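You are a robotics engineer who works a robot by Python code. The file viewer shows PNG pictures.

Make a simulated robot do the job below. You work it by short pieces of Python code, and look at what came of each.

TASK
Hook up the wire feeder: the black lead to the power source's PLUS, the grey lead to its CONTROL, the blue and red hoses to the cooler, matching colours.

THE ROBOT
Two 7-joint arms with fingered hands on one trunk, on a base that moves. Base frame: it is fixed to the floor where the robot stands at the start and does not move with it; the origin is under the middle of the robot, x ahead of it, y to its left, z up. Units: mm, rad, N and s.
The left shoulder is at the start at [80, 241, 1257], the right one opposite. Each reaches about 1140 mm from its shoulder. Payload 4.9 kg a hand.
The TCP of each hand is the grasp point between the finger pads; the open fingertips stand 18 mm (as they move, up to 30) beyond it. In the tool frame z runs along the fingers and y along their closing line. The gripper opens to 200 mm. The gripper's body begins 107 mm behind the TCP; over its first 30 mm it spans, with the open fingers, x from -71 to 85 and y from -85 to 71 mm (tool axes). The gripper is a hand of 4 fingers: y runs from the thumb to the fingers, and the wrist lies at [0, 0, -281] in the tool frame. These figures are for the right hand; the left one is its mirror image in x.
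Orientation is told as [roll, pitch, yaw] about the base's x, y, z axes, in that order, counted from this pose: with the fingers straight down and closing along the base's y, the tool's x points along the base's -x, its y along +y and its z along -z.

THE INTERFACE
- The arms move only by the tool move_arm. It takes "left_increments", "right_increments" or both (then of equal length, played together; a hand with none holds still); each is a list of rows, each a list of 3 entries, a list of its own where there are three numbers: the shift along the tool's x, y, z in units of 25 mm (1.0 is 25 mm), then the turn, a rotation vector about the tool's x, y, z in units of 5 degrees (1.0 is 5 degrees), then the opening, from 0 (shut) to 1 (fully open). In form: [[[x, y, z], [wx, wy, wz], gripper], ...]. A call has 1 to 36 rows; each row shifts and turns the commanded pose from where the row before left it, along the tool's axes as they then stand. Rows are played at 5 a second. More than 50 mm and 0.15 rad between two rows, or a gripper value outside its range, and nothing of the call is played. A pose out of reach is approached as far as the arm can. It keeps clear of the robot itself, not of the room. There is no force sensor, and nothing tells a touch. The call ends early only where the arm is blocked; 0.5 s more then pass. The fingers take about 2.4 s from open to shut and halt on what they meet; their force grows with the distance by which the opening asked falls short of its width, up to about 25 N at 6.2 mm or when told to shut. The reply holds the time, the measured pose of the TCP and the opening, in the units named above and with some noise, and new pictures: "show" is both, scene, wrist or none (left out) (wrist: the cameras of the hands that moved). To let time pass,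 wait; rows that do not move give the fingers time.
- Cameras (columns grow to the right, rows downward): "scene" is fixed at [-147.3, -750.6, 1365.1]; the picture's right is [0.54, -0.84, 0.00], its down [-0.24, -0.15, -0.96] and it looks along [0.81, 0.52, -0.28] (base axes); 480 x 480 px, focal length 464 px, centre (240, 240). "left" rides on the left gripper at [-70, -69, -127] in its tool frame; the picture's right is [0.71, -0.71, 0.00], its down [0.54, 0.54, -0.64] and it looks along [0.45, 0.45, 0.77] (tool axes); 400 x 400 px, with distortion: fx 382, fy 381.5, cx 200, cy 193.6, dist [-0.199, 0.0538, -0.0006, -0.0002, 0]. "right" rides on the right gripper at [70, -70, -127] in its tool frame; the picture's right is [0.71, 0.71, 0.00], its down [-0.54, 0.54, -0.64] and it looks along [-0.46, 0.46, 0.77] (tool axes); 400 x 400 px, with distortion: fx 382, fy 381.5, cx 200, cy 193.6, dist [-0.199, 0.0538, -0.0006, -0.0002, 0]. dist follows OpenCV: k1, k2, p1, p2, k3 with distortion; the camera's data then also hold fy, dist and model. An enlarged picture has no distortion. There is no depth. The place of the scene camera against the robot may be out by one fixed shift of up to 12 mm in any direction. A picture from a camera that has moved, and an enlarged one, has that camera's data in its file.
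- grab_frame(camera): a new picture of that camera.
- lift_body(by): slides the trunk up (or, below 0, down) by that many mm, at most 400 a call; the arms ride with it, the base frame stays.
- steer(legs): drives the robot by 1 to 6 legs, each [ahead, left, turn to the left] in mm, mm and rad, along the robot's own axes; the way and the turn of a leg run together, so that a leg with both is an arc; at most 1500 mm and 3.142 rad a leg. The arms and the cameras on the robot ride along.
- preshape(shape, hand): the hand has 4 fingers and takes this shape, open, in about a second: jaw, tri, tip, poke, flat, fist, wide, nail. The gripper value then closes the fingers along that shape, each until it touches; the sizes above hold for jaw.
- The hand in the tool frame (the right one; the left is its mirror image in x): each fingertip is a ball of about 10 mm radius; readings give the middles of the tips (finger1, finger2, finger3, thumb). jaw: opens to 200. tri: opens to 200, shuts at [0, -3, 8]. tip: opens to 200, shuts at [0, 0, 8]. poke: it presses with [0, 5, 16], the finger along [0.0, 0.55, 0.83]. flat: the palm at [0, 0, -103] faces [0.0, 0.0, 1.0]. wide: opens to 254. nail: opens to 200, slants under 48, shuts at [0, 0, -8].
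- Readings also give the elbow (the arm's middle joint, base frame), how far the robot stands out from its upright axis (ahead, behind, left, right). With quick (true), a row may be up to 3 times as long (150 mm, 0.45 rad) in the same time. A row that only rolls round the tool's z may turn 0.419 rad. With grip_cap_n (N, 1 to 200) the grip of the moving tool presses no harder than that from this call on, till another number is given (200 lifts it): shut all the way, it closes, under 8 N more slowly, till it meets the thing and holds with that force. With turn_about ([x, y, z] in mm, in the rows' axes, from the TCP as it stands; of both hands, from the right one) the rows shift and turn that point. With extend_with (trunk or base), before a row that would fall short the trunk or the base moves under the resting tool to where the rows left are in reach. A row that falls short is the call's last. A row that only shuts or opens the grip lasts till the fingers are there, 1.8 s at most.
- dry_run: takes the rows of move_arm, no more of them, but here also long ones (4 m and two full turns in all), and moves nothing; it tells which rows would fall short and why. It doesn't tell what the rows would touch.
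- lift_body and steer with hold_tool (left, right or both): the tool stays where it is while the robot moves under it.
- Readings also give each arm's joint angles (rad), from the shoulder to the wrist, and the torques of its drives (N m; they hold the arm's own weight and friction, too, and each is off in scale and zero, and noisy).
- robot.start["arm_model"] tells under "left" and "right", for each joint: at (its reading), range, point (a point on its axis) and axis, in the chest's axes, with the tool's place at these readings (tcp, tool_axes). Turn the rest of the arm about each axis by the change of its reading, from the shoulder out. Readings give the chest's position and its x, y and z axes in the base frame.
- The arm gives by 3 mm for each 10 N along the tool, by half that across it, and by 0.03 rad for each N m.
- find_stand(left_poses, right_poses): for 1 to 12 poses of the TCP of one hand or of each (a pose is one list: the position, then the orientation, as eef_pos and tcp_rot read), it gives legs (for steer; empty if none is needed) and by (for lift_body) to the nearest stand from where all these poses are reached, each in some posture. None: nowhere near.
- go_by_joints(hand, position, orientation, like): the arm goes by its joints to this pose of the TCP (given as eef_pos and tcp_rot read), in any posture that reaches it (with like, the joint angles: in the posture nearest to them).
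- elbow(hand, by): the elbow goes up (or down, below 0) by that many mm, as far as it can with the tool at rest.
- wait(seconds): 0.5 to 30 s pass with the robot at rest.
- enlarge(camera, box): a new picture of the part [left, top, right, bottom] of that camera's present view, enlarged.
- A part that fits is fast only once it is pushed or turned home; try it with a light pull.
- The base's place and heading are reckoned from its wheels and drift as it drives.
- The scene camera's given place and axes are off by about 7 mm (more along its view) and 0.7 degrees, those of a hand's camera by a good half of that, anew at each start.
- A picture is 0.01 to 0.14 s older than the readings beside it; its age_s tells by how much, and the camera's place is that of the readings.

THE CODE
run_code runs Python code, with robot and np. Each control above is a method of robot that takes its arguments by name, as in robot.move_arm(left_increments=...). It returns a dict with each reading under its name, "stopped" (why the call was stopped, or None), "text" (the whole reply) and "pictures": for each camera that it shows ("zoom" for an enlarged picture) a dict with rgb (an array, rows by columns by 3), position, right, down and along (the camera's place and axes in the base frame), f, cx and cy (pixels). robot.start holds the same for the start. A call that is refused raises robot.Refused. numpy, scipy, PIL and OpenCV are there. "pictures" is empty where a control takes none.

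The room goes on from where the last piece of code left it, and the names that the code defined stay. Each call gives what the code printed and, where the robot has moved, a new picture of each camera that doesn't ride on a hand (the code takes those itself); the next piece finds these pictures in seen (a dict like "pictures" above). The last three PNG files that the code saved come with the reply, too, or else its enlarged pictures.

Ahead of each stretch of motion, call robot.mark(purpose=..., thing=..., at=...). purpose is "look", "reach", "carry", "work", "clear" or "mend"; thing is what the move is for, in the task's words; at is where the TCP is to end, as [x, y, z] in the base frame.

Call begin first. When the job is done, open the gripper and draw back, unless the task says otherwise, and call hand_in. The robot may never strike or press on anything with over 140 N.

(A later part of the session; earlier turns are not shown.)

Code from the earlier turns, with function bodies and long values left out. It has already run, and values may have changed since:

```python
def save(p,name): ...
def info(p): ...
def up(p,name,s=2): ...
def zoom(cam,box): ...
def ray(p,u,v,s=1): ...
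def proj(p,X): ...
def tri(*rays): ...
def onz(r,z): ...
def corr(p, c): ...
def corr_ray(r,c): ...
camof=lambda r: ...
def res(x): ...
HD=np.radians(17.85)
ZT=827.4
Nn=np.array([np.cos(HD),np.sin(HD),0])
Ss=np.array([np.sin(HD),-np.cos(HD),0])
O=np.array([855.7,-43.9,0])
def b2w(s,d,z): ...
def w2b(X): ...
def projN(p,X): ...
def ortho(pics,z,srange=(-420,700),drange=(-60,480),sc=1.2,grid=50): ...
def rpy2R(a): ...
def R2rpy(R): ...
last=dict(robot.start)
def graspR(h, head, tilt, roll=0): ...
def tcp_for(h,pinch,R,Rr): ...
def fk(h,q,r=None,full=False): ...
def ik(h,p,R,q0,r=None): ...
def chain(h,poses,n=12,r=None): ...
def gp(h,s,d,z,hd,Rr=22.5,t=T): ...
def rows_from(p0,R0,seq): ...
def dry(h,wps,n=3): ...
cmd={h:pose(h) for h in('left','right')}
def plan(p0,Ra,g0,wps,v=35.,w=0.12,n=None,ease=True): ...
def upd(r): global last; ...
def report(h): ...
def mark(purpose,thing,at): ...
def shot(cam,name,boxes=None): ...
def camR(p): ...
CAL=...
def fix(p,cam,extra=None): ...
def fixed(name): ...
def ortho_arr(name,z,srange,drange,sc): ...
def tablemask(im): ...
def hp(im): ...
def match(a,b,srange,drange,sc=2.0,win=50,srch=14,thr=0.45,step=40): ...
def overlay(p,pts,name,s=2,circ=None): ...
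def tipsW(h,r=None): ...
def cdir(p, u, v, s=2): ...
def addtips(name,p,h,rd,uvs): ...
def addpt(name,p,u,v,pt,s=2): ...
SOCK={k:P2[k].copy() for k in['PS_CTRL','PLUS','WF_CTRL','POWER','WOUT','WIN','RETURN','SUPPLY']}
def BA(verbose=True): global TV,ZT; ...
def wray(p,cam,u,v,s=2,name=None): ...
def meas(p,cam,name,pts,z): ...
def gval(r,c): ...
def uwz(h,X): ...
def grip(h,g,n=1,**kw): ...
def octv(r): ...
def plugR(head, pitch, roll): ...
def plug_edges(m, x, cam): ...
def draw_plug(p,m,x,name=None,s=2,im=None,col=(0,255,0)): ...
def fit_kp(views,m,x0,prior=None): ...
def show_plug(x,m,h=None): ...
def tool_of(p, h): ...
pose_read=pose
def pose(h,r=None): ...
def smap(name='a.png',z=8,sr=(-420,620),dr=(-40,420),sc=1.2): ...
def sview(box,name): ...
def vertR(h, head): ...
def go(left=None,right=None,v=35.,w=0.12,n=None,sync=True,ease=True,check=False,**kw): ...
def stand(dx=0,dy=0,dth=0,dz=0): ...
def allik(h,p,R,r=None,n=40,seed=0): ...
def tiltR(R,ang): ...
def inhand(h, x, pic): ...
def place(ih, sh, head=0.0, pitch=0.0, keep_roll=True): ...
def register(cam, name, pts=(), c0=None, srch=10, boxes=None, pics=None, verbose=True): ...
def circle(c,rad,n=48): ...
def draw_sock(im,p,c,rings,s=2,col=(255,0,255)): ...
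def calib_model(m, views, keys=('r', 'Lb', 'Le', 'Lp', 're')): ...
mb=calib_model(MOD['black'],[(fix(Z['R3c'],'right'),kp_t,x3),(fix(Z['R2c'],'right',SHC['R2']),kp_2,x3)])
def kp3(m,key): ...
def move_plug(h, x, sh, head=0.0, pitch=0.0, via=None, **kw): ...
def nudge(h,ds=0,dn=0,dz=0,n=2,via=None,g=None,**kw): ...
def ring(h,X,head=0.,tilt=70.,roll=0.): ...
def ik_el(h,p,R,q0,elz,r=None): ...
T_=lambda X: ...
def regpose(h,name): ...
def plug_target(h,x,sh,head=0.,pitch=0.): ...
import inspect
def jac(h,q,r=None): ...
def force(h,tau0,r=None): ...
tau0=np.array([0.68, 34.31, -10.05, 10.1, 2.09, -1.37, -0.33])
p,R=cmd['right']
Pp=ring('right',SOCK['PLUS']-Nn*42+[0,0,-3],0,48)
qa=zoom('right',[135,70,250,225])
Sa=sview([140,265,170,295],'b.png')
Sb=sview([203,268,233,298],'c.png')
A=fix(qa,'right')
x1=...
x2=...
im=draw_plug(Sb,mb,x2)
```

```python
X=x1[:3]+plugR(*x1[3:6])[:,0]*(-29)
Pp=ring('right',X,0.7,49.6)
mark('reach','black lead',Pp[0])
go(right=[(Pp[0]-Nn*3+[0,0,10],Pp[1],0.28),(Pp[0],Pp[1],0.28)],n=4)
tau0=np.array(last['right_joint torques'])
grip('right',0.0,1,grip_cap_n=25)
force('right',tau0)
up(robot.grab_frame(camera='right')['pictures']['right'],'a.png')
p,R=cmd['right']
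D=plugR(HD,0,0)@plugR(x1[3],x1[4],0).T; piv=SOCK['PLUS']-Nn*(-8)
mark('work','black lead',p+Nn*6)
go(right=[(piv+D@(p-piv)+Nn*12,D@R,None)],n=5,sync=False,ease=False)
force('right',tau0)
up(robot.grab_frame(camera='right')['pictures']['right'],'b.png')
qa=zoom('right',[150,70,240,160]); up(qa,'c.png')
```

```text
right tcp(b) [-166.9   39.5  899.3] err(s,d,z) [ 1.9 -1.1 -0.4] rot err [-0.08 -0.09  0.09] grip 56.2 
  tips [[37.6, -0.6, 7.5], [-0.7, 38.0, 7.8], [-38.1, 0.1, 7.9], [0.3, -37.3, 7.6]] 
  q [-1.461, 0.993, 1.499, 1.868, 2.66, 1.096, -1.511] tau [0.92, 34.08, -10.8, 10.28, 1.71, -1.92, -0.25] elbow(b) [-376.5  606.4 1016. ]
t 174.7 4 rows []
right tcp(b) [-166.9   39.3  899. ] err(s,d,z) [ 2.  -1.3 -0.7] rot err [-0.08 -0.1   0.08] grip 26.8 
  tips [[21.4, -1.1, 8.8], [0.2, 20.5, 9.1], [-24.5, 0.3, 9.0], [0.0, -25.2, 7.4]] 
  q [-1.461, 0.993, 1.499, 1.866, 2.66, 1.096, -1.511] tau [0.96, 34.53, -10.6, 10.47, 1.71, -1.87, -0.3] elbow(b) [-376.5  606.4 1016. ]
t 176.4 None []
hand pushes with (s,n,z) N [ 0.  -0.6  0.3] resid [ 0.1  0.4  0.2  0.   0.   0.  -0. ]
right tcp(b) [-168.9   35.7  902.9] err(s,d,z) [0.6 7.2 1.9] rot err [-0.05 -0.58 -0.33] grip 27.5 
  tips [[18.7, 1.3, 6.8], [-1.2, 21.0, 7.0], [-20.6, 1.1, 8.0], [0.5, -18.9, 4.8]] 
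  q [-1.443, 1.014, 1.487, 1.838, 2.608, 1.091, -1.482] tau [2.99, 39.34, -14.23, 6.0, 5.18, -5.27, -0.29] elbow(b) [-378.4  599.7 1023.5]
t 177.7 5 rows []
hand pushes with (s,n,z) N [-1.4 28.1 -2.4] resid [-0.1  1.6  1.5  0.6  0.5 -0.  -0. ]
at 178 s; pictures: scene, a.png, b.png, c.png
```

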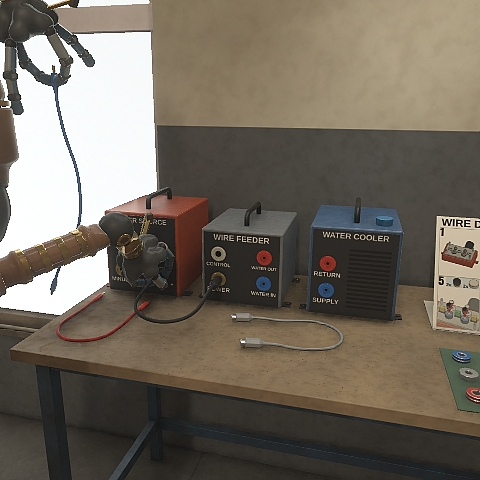

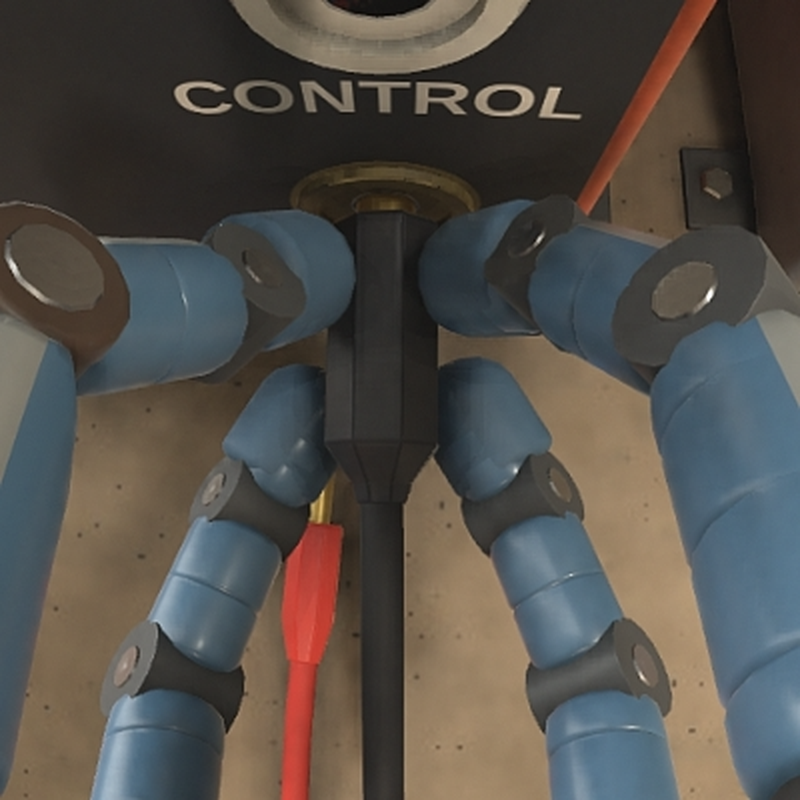

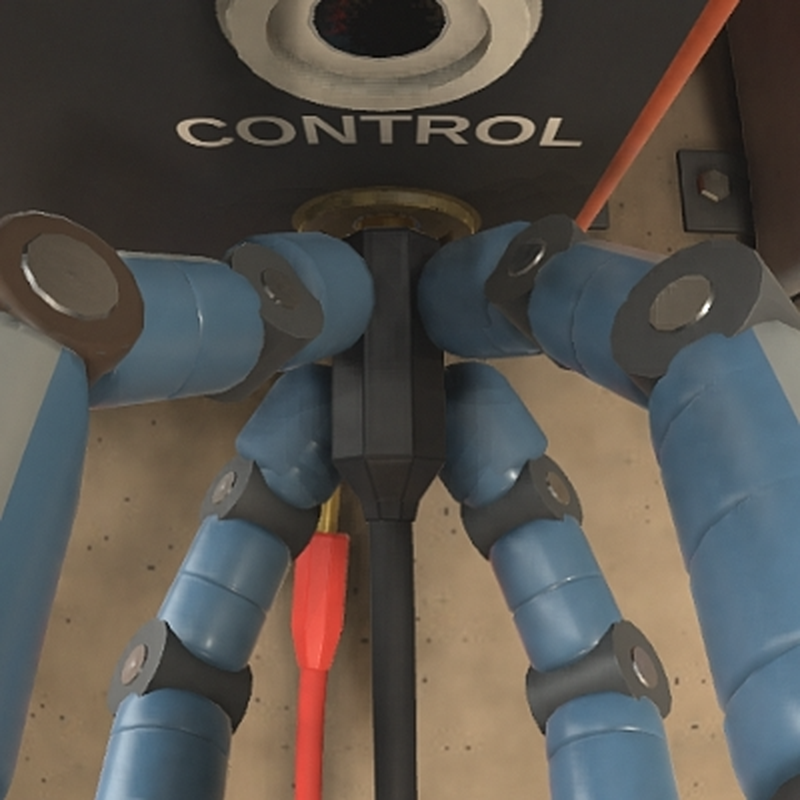

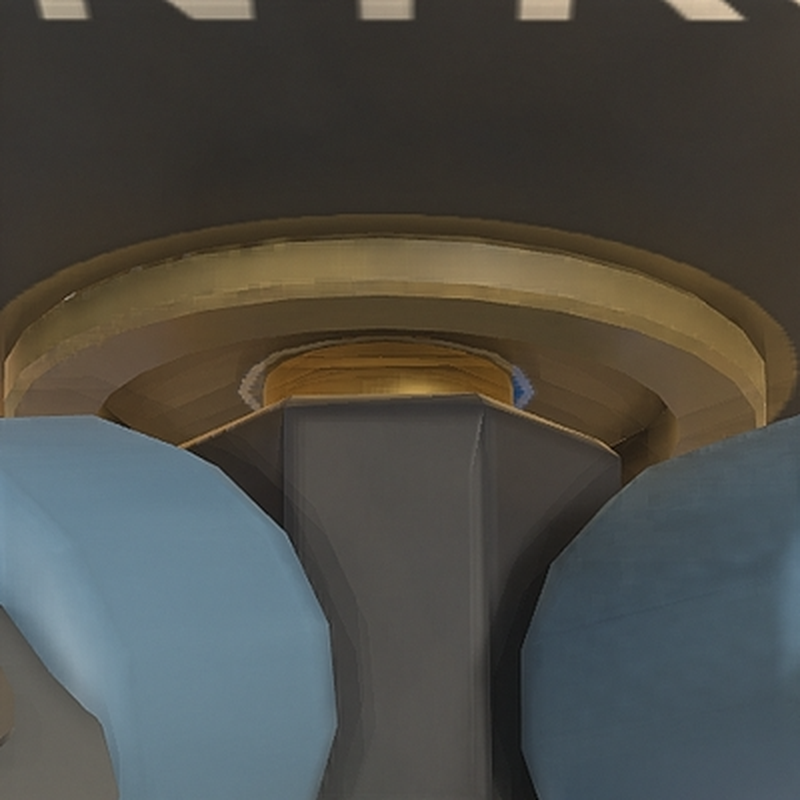

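```python
qa=zoom('right',[120,85,275,270]); up(qa,'a.png')
Sa=sview([140,265,170,295],'b.png')
```

```text
at 178 s; pictures: a.png, b.png
```

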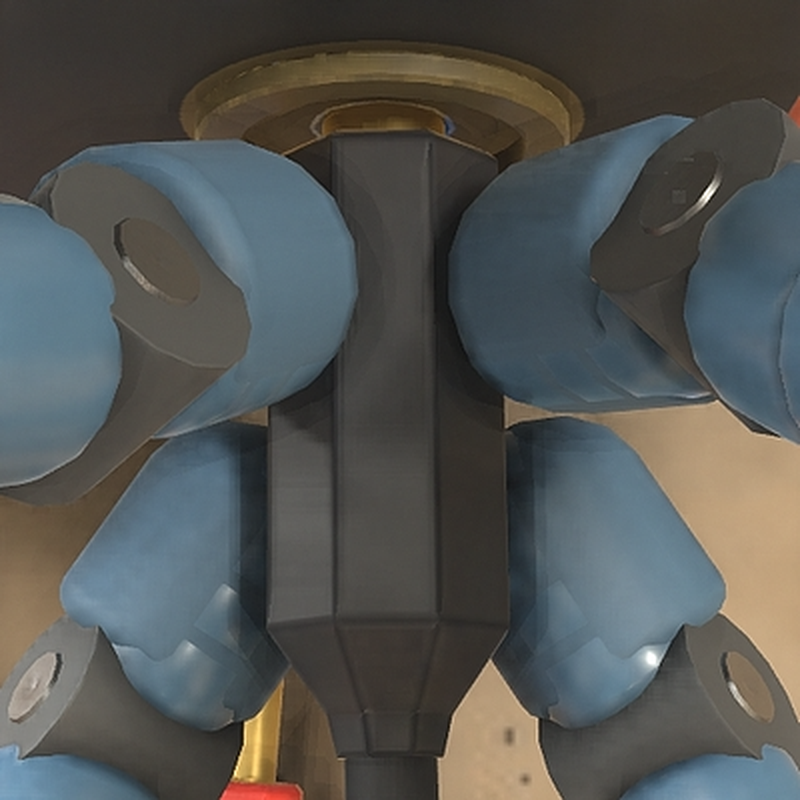

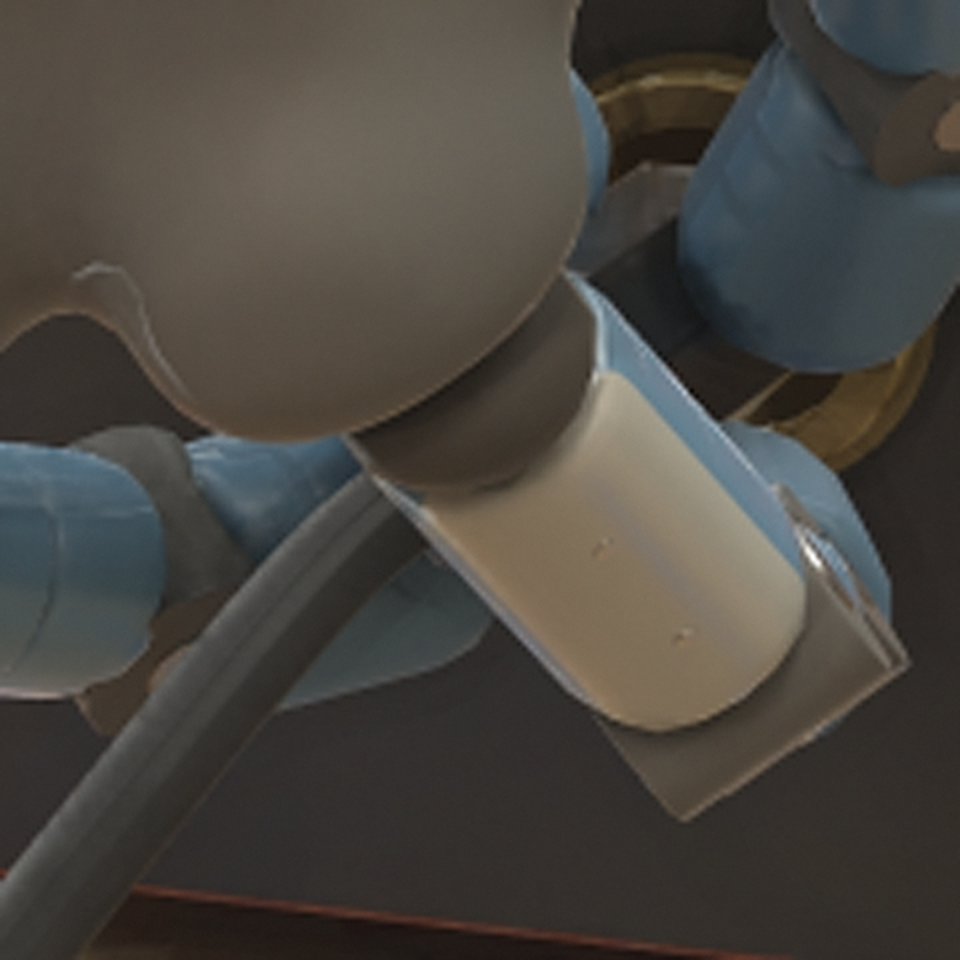

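```python
nudge('right',dz=-2.5,dn=2,n=4)
force('right',tau0)
qa=zoom('right',[150,70,240,160]); up(qa,'a.png')
Sa=sview([140,265,170,295],'b.png')
```

```text
right tcp(b) [-168.5   33.8  902.4] err(s,d,z) [1.  7.3 3.9] rot err [ 0.14 -0.69 -0.46] grip 27.7 
  tips [[19.1, 2.8, 6.6], [-2.3, 20.7, 7.7], [-20.9, 2.0, 7.1], [0.5, -18.9, 4.8]] 
  q [-1.442, 1.014, 1.487, 1.833, 2.609, 1.086, -1.477] tau [2.94, 37.08, -12.02, 1.96, 4.34, -3.98, -0.35] elbow(b) [-379.7  597.6 1022.8]
t 179.1 4 rows []
hand pushes with (s,n,z) N [ -2.9  30.8 -10. ] resid [ 0.7  1.8  0.6 -0.   0.   0.1 -0.1]
at 179 s; pictures: scene, a.png, b.png
```

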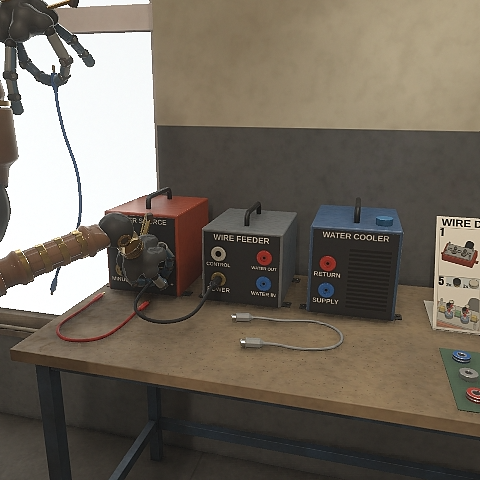

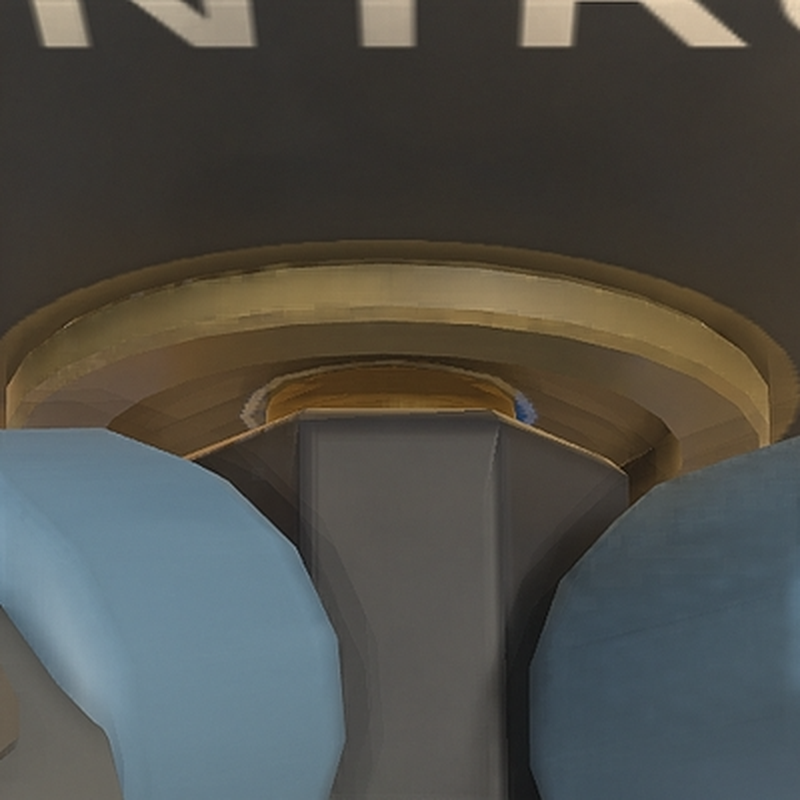

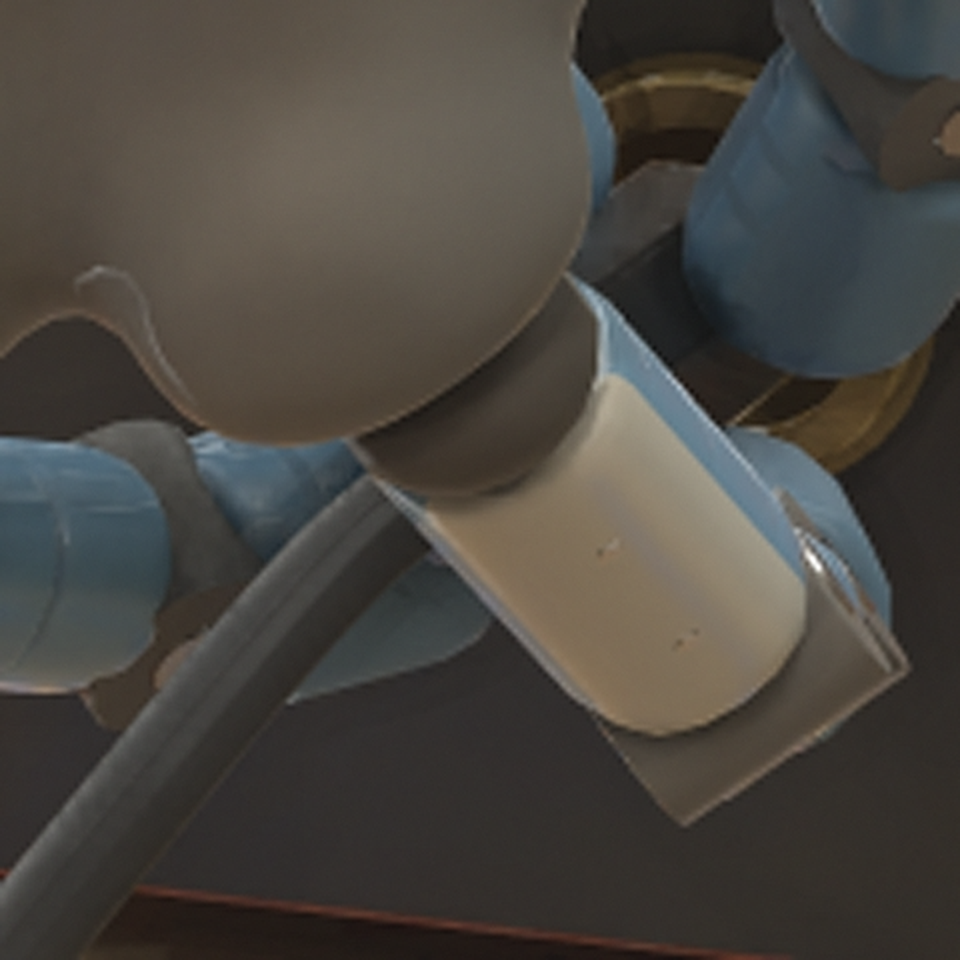

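```python
nudge('right',dz=-2.0,dn=1,ds=0.8,n=4)
force('right',tau0)
qa=zoom('right',[150,70,240,160]); up(qa,'a.png')
Sa=sview([140,265,170,295],'b.png')
```

```text
right tcp(b) [-168.2   31.1  902.2] err(s,d,z) [0.4 5.6 5.7] rot err [ 0.4  -0.92 -0.45] grip 27.8 
  tips [[19.1, 2.8, 6.6], [-2.3, 20.7, 7.7], [-20.9, 2.0, 7.1], [0.5, -18.9, 4.8]] 
  q [-1.438, 1.011, 1.485, 1.829, 2.62, 1.082, -1.48] tau [1.99, 33.75, -9.74, 3.16, 2.62, -2.28, -0.36] elbow(b) [-379.1  597.7 1023.7]
t 180.0 4 rows []
hand pushes with (s,n,z) N [ -2.3  19.  -10.8] resid [ 0.6  0.8 -0.2 -0.3 -0.2  0.1 -0.1]
at 180 s; pictures: scene, a.png, b.png
```

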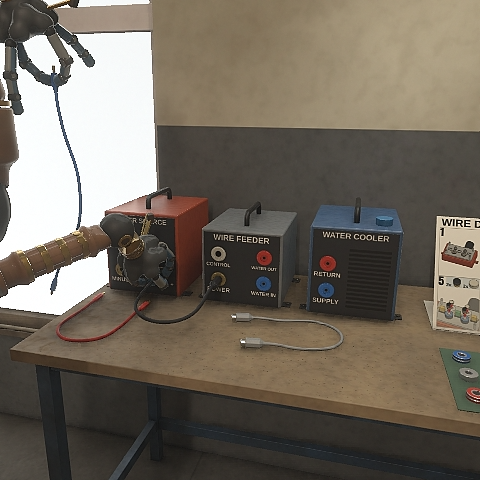

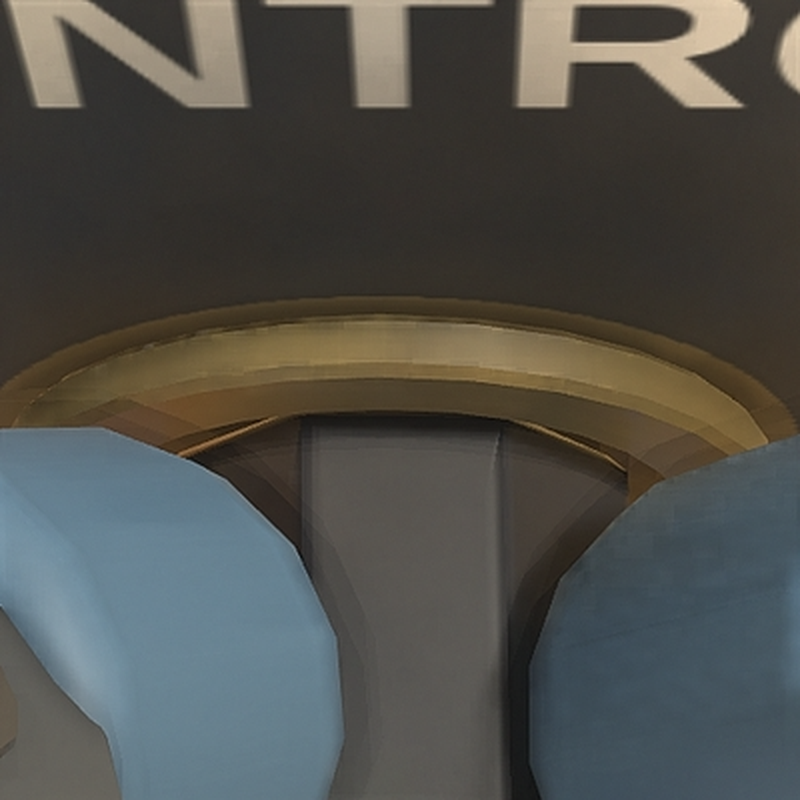

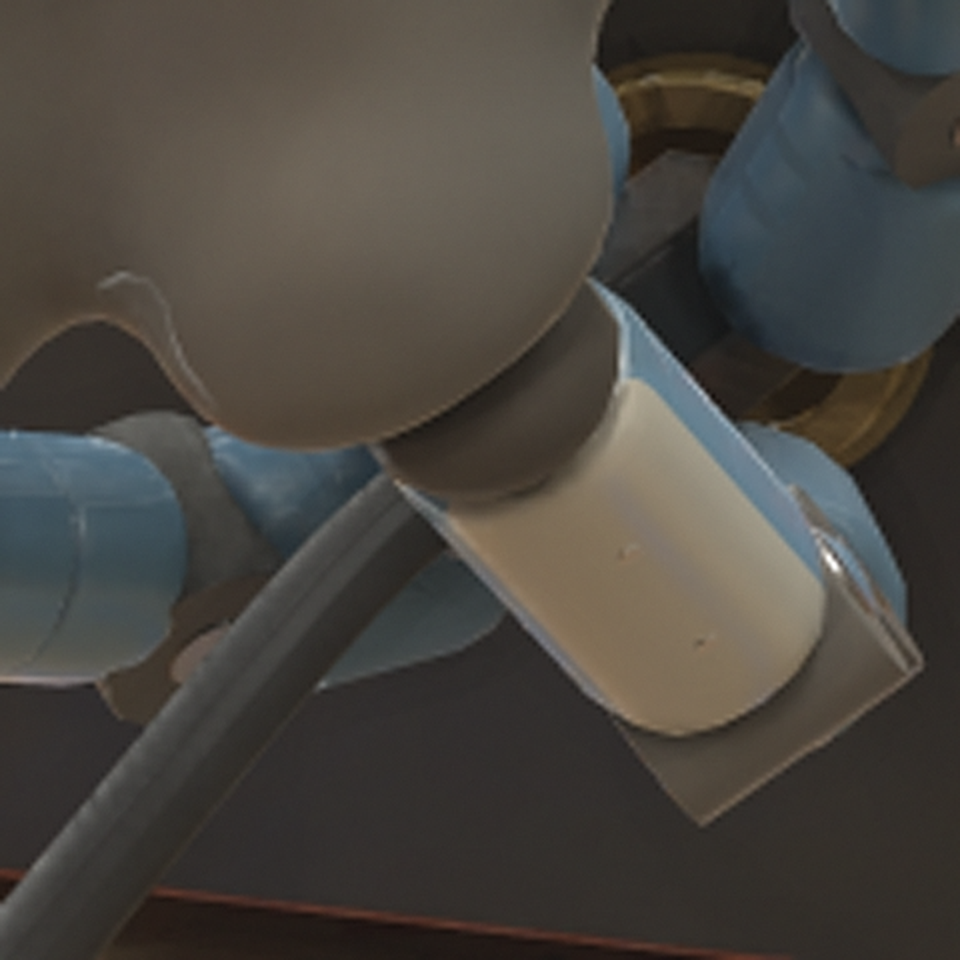

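```python
nudge('right',dn=3,dz=-0.3,ds=0.3,n=2)
force('right',tau0)
qa=zoom('right',[150,70,240,160]); up(qa,'a.png')
nudge('right',dn=-13,dz=3.0,ds=0.3,n=4,grip_cap_n=13)
force('right',tau0)
qa=zoom('right',[150,70,240,160]); up(qa,'b.png')
Sa=sview([140,265,170,295],'c.png')
```

```text
right tcp(b) [-168.8   29.1  902.1] err(s,d,z) [-0.5  6.6  5.9] rot err [ 0.42 -1.01 -0.44] grip 27.8 
  tips [[19.1, 2.8, 6.6], [-2.3, 20.7, 7.7], [-20.9, 2.0, 7.1], [0.5, -18.9, 4.8]] 
  q [-1.435, 1.011, 1.484, 1.822, 2.62, 1.08, -1.478] tau [2.27, 35.79, -10.61, 1.65, 3.35, -2.97, -0.37] elbow(b) [-377.7  594.5 1019.5]
t 180.6 2 rows []
hand pushes with (s,n,z) N [ -3.2  25.9 -11.6] resid [ 0.8  1.8  0.1 -0.3 -0.3  0.1 -0.1]
right tcp(b) [-167.5   31.9  900.7] err(s,d,z) [ 0.6 -3.6  1.5] rot err [ 0.59 -0.91 -0.26] grip 26.8 
  tips [[19.2, 2.0, 8.4], [-0.7, 20.6, 8.7], [-20.7, -0.6, 7.7], [0.0, -21.4, 5.8]] 
  q [-1.447, 1.005, 1.487, 1.845, 2.628, 1.091, -1.48] tau [0.1, 32.18, -8.27, 9.42, -0.13, 0.63, -0.36] elbow(b) [-377.9  601.1 1020.7]
t 181.8 4 rows []
hand pushes with (s,n,z) N [ -1.1 -11.3  -2.9] resid [ 1.4  0.7 -1.1 -0.7 -0.5  0.3 -0.1]
at 182 s; pictures: scene, a.png, b.png, c.png
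```

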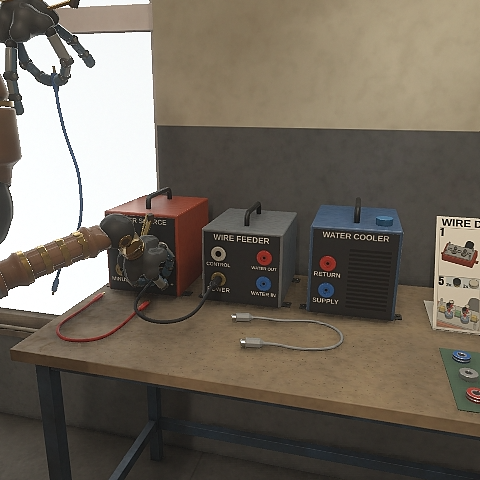

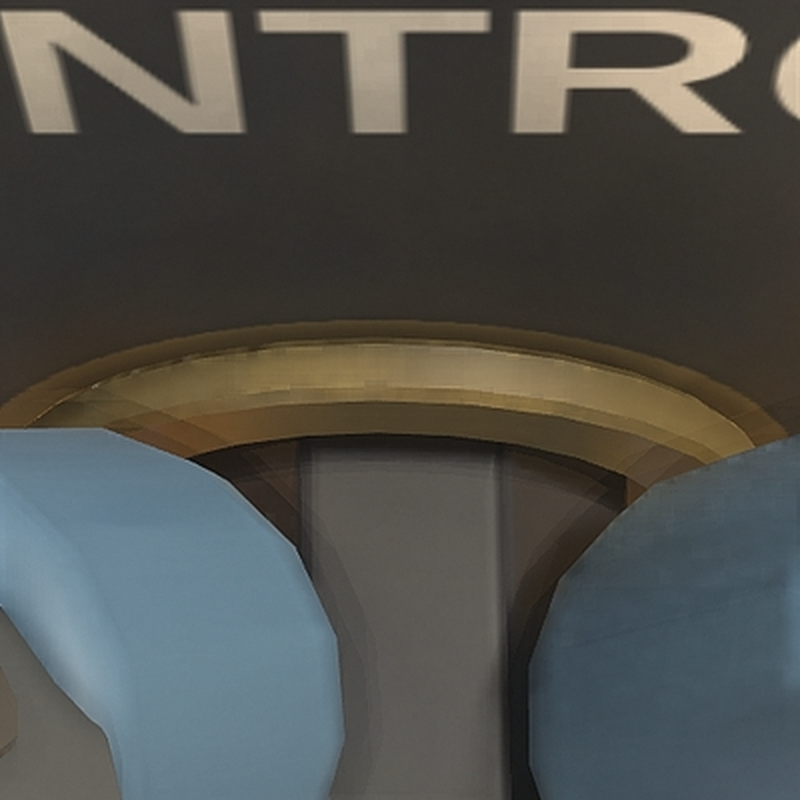

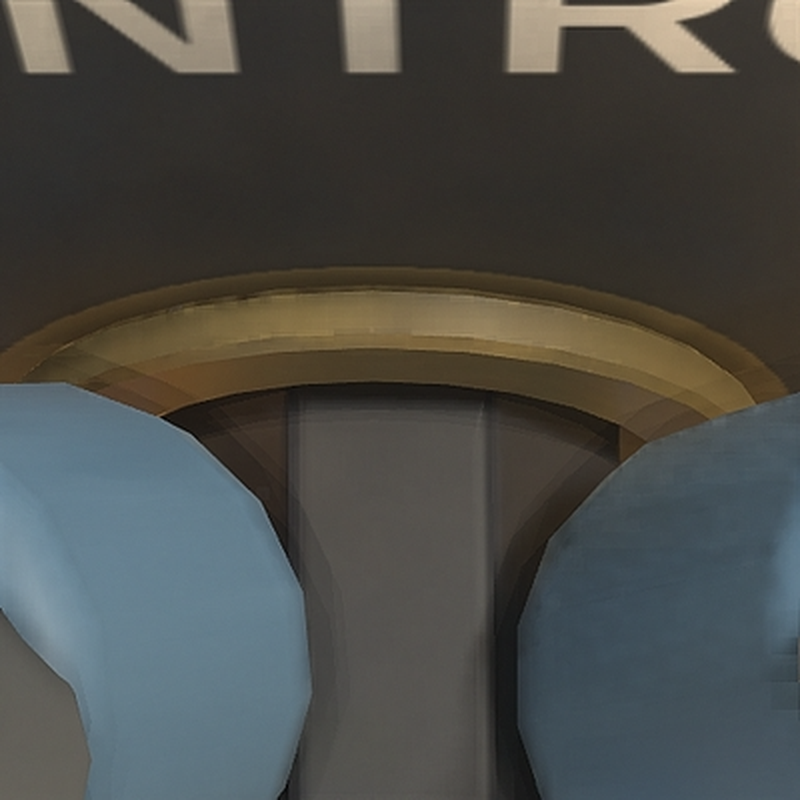

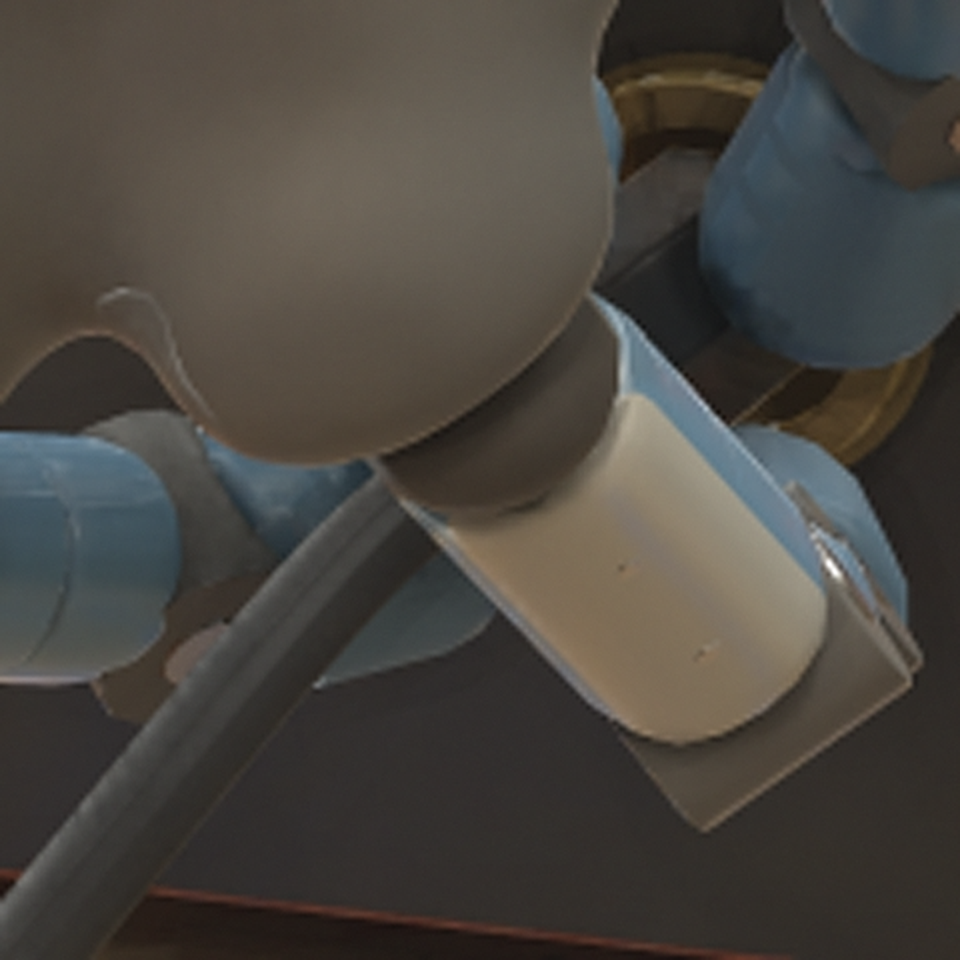

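```python
nudge('right',dn=10,dz=-1.5,n=3)
force('right',tau0)
qa=zoom('right',[150,70,240,160]); up(qa,'a.png')
p,R=cmd['right']
mark('clear','black lead',p-Nn*45+[0,0,55])
go(right=[(p-Nn*8+[0,0,3],R,0.26)],n=2,sync=False,ease=False)
go(right=[(p-Nn*25+[0,0,20],R,None),(p-Nn*50+[0,0,62],R,None)],n=4,sync=False,ease=False)
qa=zoom('right',[150,40,240,130]); up(qa,'a.png')
Sa=sview([147,262,172,287],'b.png')
Sb=sview([206,268,231,293],'c.png')
```

```text
right tcp(b) [-168.3   30.5  901.5] err(s,d,z) [-0.2  5.   3.8] rot err [ 0.31 -0.8  -0.12] grip 26.8 
  tips [[19.2, 3.2, 7.0], [-1.2, 21.5, 8.6], [-22.1, 1.3, 7.5], [0.5, -18.8, 5.3]] 
  q [-1.431, 1.009, 1.478, 1.824, 2.62, 1.089, -1.477] tau [2.31, 34.59, -9.79, 5.49, 2.3, -2.92, -0.3] elbow(b) [-376.   596.3 1022.6]
t 183.3 3 rows []
hand pushes with (s,n,z) N [-0.5 16.  -7.7] resid [-0.1  1.3  0.3 -0.2 -0.2 -0.1 -0.1]
right tcp(b) [-168.2   31.4  899.5] err(s,d,z) [-0.2 -2.1 -1.2] rot err [ 0.13 -0.12 -0.12] grip 38.7 
  tips [[25.3, 3.4, 7.2], [-1.6, 28.1, 7.4], [-28.2, 0.5, 8.2], [0.5, -25.9, 5.9]] 
  q [-1.438, 1.018, 1.489, 1.834, 2.613, 1.094, -1.487] tau [1.54, 36.73, -10.76, 10.18, 1.58, -1.76, -0.28] elbow(b) [-376.   595.4 1022.1]
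t 184.2 2 rows []
right tcp(b) [-167.7   75.5  959.6] err(s,d,z) [ 0.4 -0.  -0.1] rot err [ 0.19 -0.14 -0.08] grip 51.5 
  tips [[36.6, 0.9, 6.9], [0.0, 35.0, 8.3], [-34.9, -0.7, 7.8], [-0.1, -35.6, 7.3]] 
  q [-1.503, 1.066, 1.456, 2.004, 2.55, 1.22, -1.515] tau [1.29, 34.34, -10.75, 9.23, 1.77, -1.8, -0.31] elbow(b) [-399.4  613.2 1042.9]
t 186.2 4 rows []
at 186 s; pictures: scene, a.png, b.png, c.png
```

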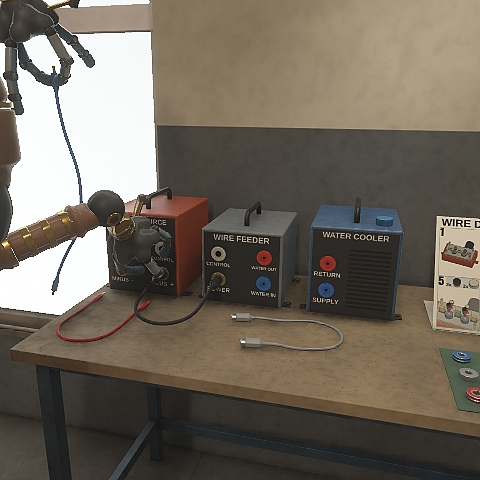

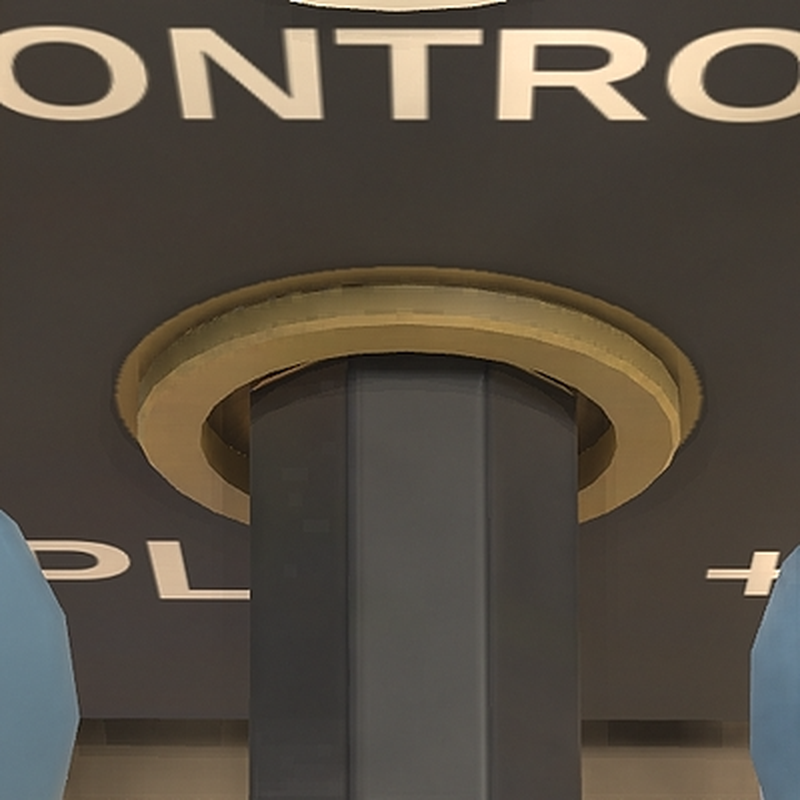

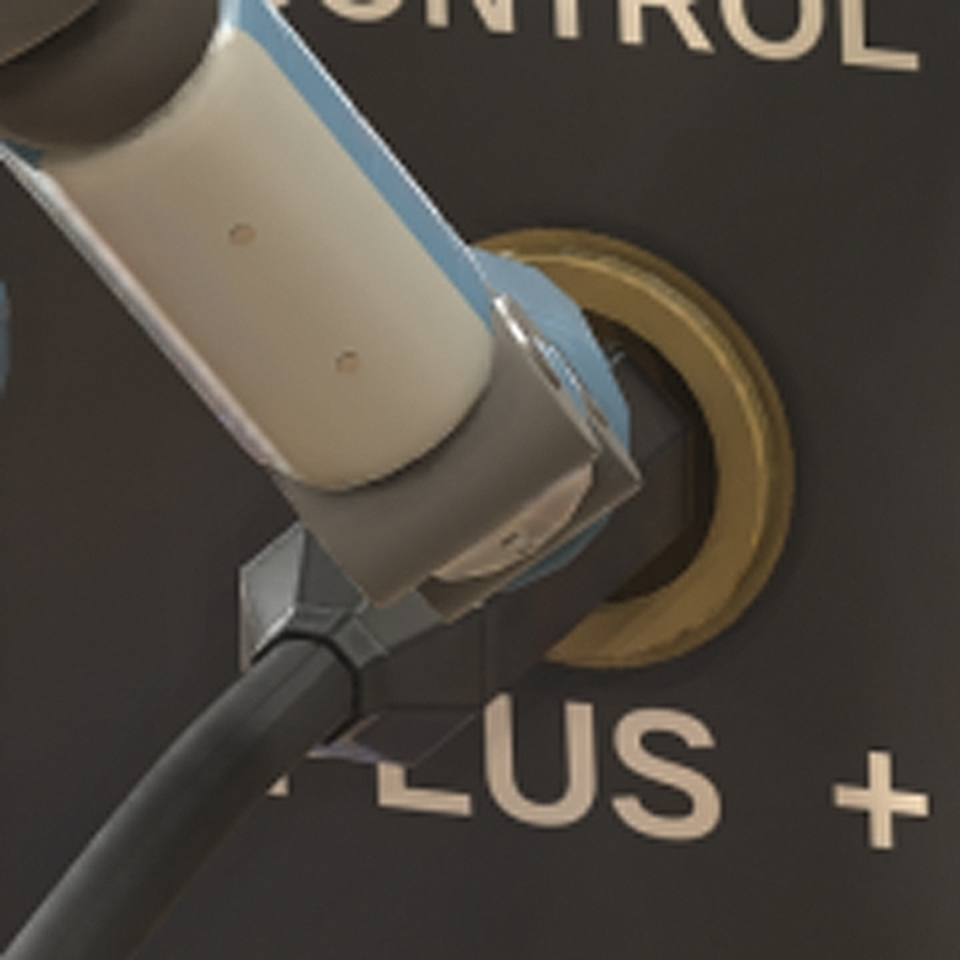

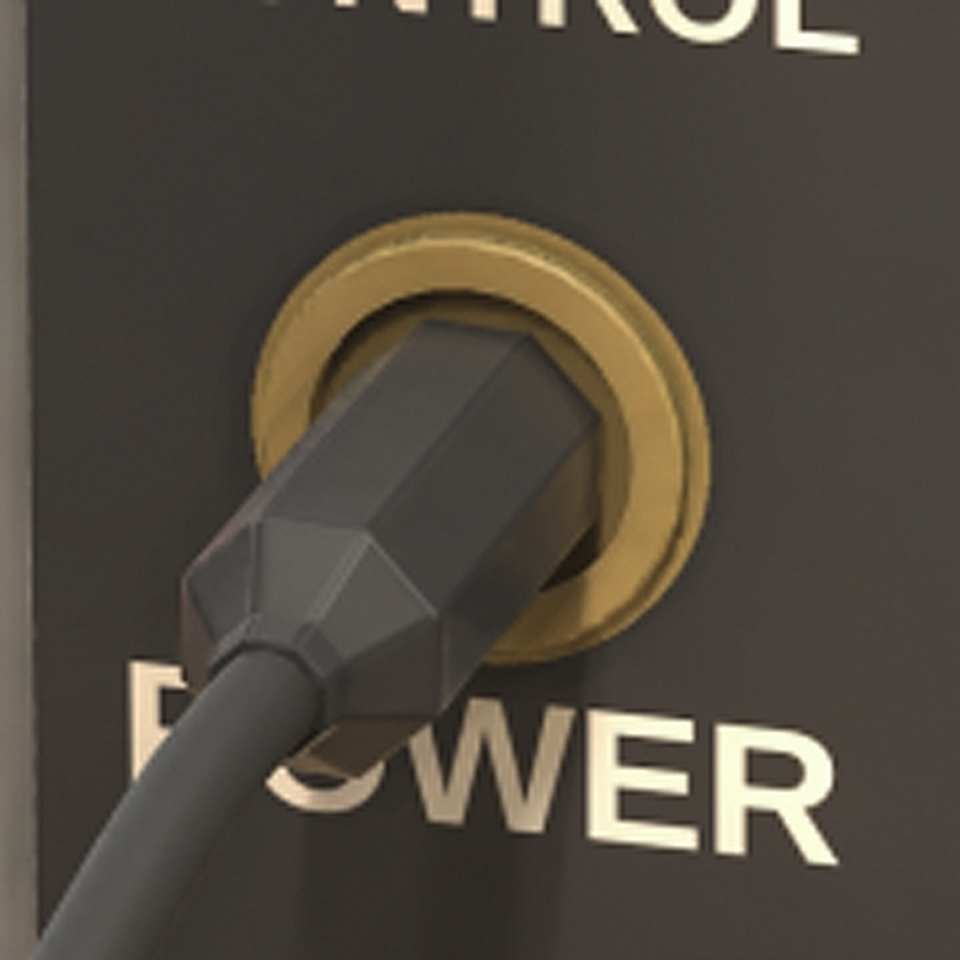

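```python
xa=fit_kp([(Sa,dict(s0=(623,352),s1=(692,425),s2=(692,528),b6=(242,566),b1=(485,610),b2=(486,704),ec=(305,690)))],mb,np.r_[SOCK['PLUS'],HD,0,0],prior=lambda x:[(w2b(x[:3])[0]+170)/0.2,(x[2]-895.4)/0.2])
show_plug(xa,mb)
x2=fit_kp([(Sb,dict(s7=(424,318),s0=(531,334),s1=(601,417),s2=(598,520),b7=(258,521),b0=(367,532),b6=(186,585),b1=(441,615),b2=(440,715)))],mb,np.r_[SOCK['POWER'],HD,0,0],prior=lambda x:[(w2b(x[:3])[0]-0)/0.2,(x[2]-895.5)/0.2])
show_plug(x2,mb)
G1=sview([226,302,258,334],'a.png')
G2=sview([236,327,268,359],'b.png')
smap('c.png')
```

```text
rms 2.33 sd [0.6 0.5 0.3] [0.2 0.4 0.8]
shoulder(b) [-169.8    1.1  895.2] tip(b) [-170.   -20.   895.4] head/pitch/roll [0.5 0.6 3.2]
rms 2.3 sd [0.6 0.4 0.2] [0.2 0.2 0.4]
shoulder(b) [  0.3   1.4 895.4] tip(b) [  0.4 -19.8 896. ] head/pitch/roll [-0.2  1.6  1.2]
at 186 s; pictures: a.png, b.png, c.png
```

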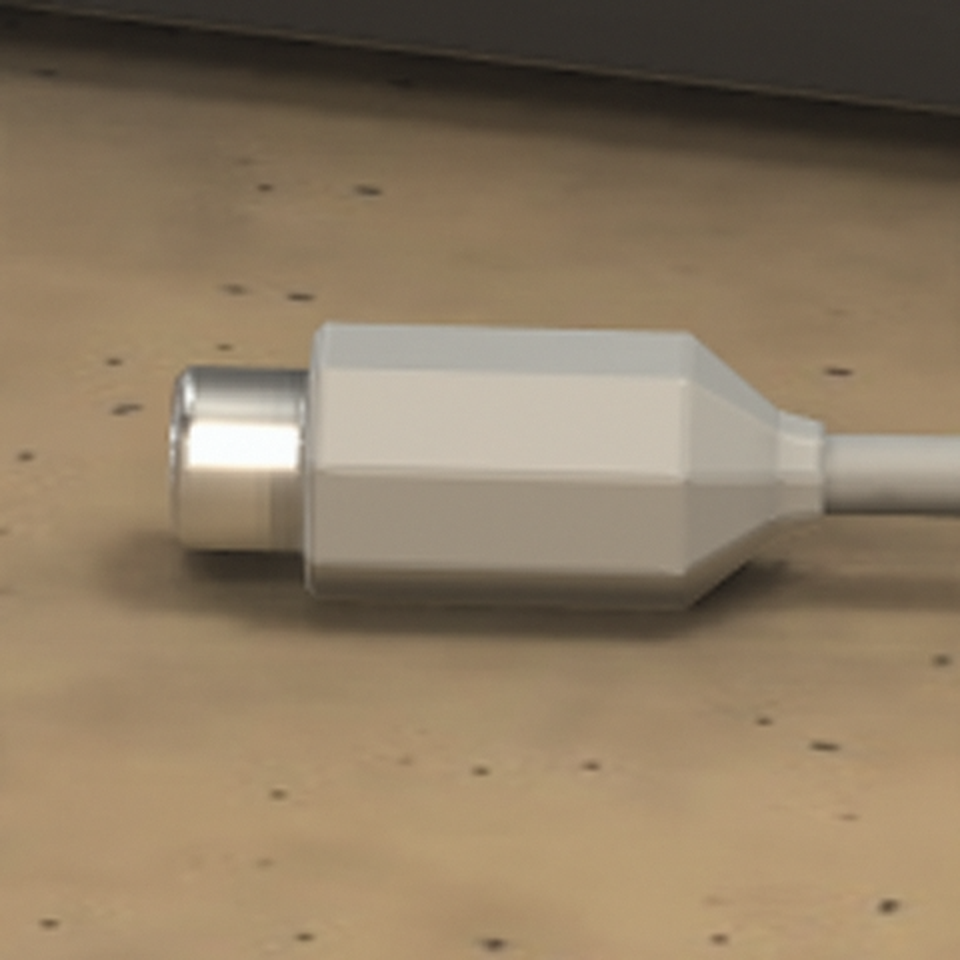

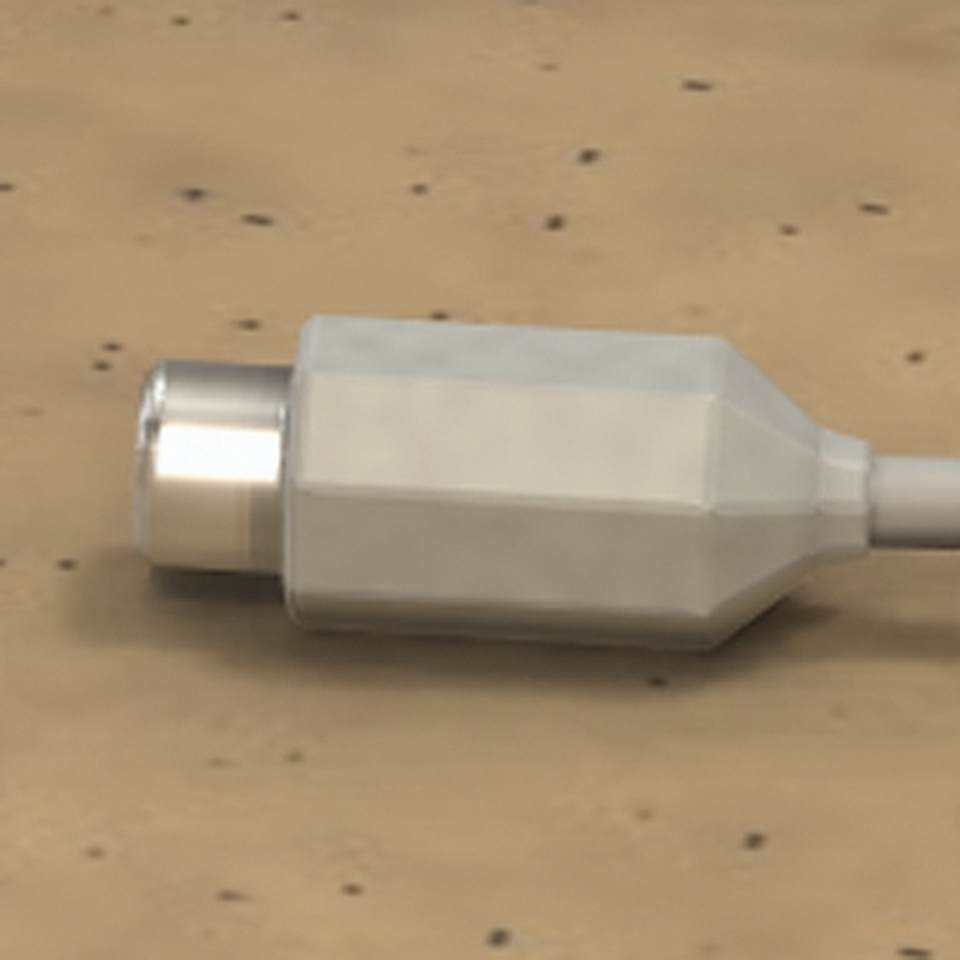

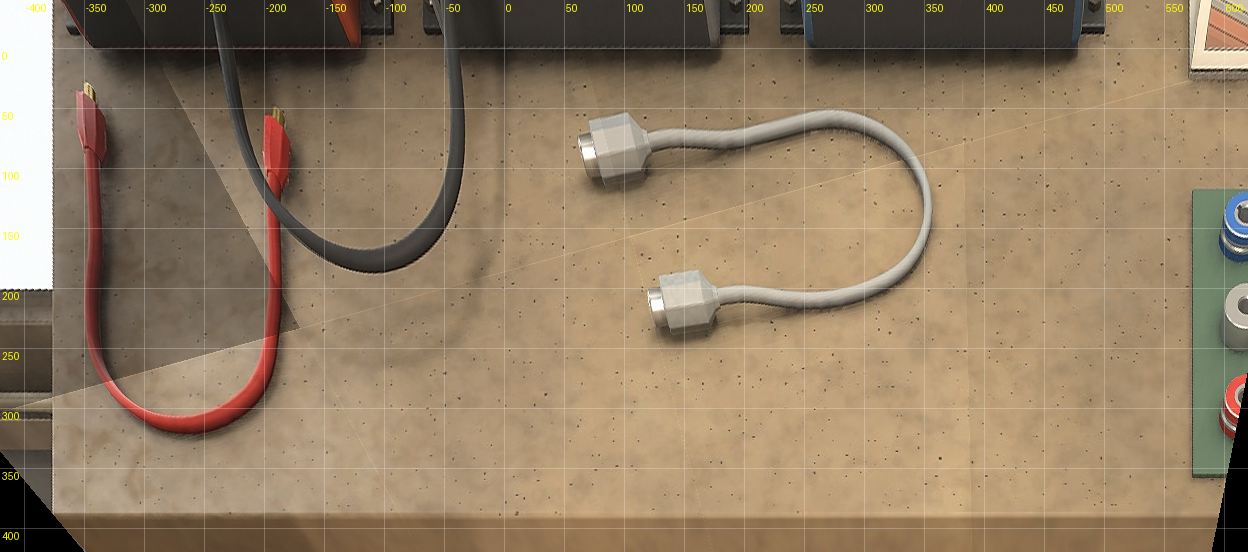

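```python
mg0=dict(r=12.3,Lb=34,Lc=8.7,rc=5,Le=12,re=4.3,Lp=13,rp=8.8)
K1=dict(s0=(327,323),s7=(318,368),s6=(313,470),s5=(311,563),s4=(315,597),b0=(691,334),b7=(686,379),b6=(686,481),b5=(686,574),b4=(690,609),ec=(824,474),tc=(174,455),e0=(824,423),e5=(823,513))
K2=dict(s0=(313,316),s7=(301,371),s6=(295,490),s5=(292,594),s4=(297,628),b0=(724,338),b7=(714,396),b6=(711,513),b5=(710,617),b4=(714,650),ec=(870,502),tc=(141,461),e0=(869,442),e5=(867,548))
xf0=np.r_[b2w(80,92,ZT+12),HD+np.pi/2,0,0]; xn0=np.r_[b2w(133,222,ZT+12),HD+np.pi/2,0,0]
mg=calib_model(mg0,[(G1,K1,xf0),(G2,K2,xn0)]); mg['rp']=0.72*mg['r']
flat=lambda x:[(x[2]-ZT-mg['r'])/0.05,x[4]/0.002,x[5]/0.002]
xf=fit_kp([(G1,K1)],mg,xf0,flat); show_plug(xf,mg)
xn=fit_kp([(G2,K2)],mg,xn0,flat); show_plug(xn,mg)
draw_plug(G2,mg,xn,'a.png')
print(mg, w2b([3,-2.4,0]))
Sc=sview([205,240,235,270],'b.png')
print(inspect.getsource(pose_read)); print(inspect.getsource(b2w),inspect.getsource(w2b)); print(O,CAL)
```

```text
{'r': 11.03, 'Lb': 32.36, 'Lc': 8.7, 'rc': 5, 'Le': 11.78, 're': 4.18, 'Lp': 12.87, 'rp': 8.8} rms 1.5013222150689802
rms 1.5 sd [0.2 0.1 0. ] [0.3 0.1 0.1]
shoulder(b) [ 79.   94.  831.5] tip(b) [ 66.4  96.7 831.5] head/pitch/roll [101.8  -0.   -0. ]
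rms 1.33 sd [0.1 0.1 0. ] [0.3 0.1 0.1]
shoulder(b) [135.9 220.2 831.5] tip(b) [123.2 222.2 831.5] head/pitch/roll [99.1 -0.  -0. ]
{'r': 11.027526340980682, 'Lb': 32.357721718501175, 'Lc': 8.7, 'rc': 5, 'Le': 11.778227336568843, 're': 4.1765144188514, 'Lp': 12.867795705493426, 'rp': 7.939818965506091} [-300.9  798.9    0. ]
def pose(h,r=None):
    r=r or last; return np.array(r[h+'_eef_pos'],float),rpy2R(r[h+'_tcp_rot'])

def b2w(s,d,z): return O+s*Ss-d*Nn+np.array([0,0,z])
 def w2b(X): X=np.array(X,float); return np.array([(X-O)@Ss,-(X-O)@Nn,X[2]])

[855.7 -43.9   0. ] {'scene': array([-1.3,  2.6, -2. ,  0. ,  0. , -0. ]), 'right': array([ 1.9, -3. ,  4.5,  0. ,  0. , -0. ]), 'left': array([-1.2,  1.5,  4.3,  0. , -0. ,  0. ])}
at 186 s; pictures: a.png, b.png
```

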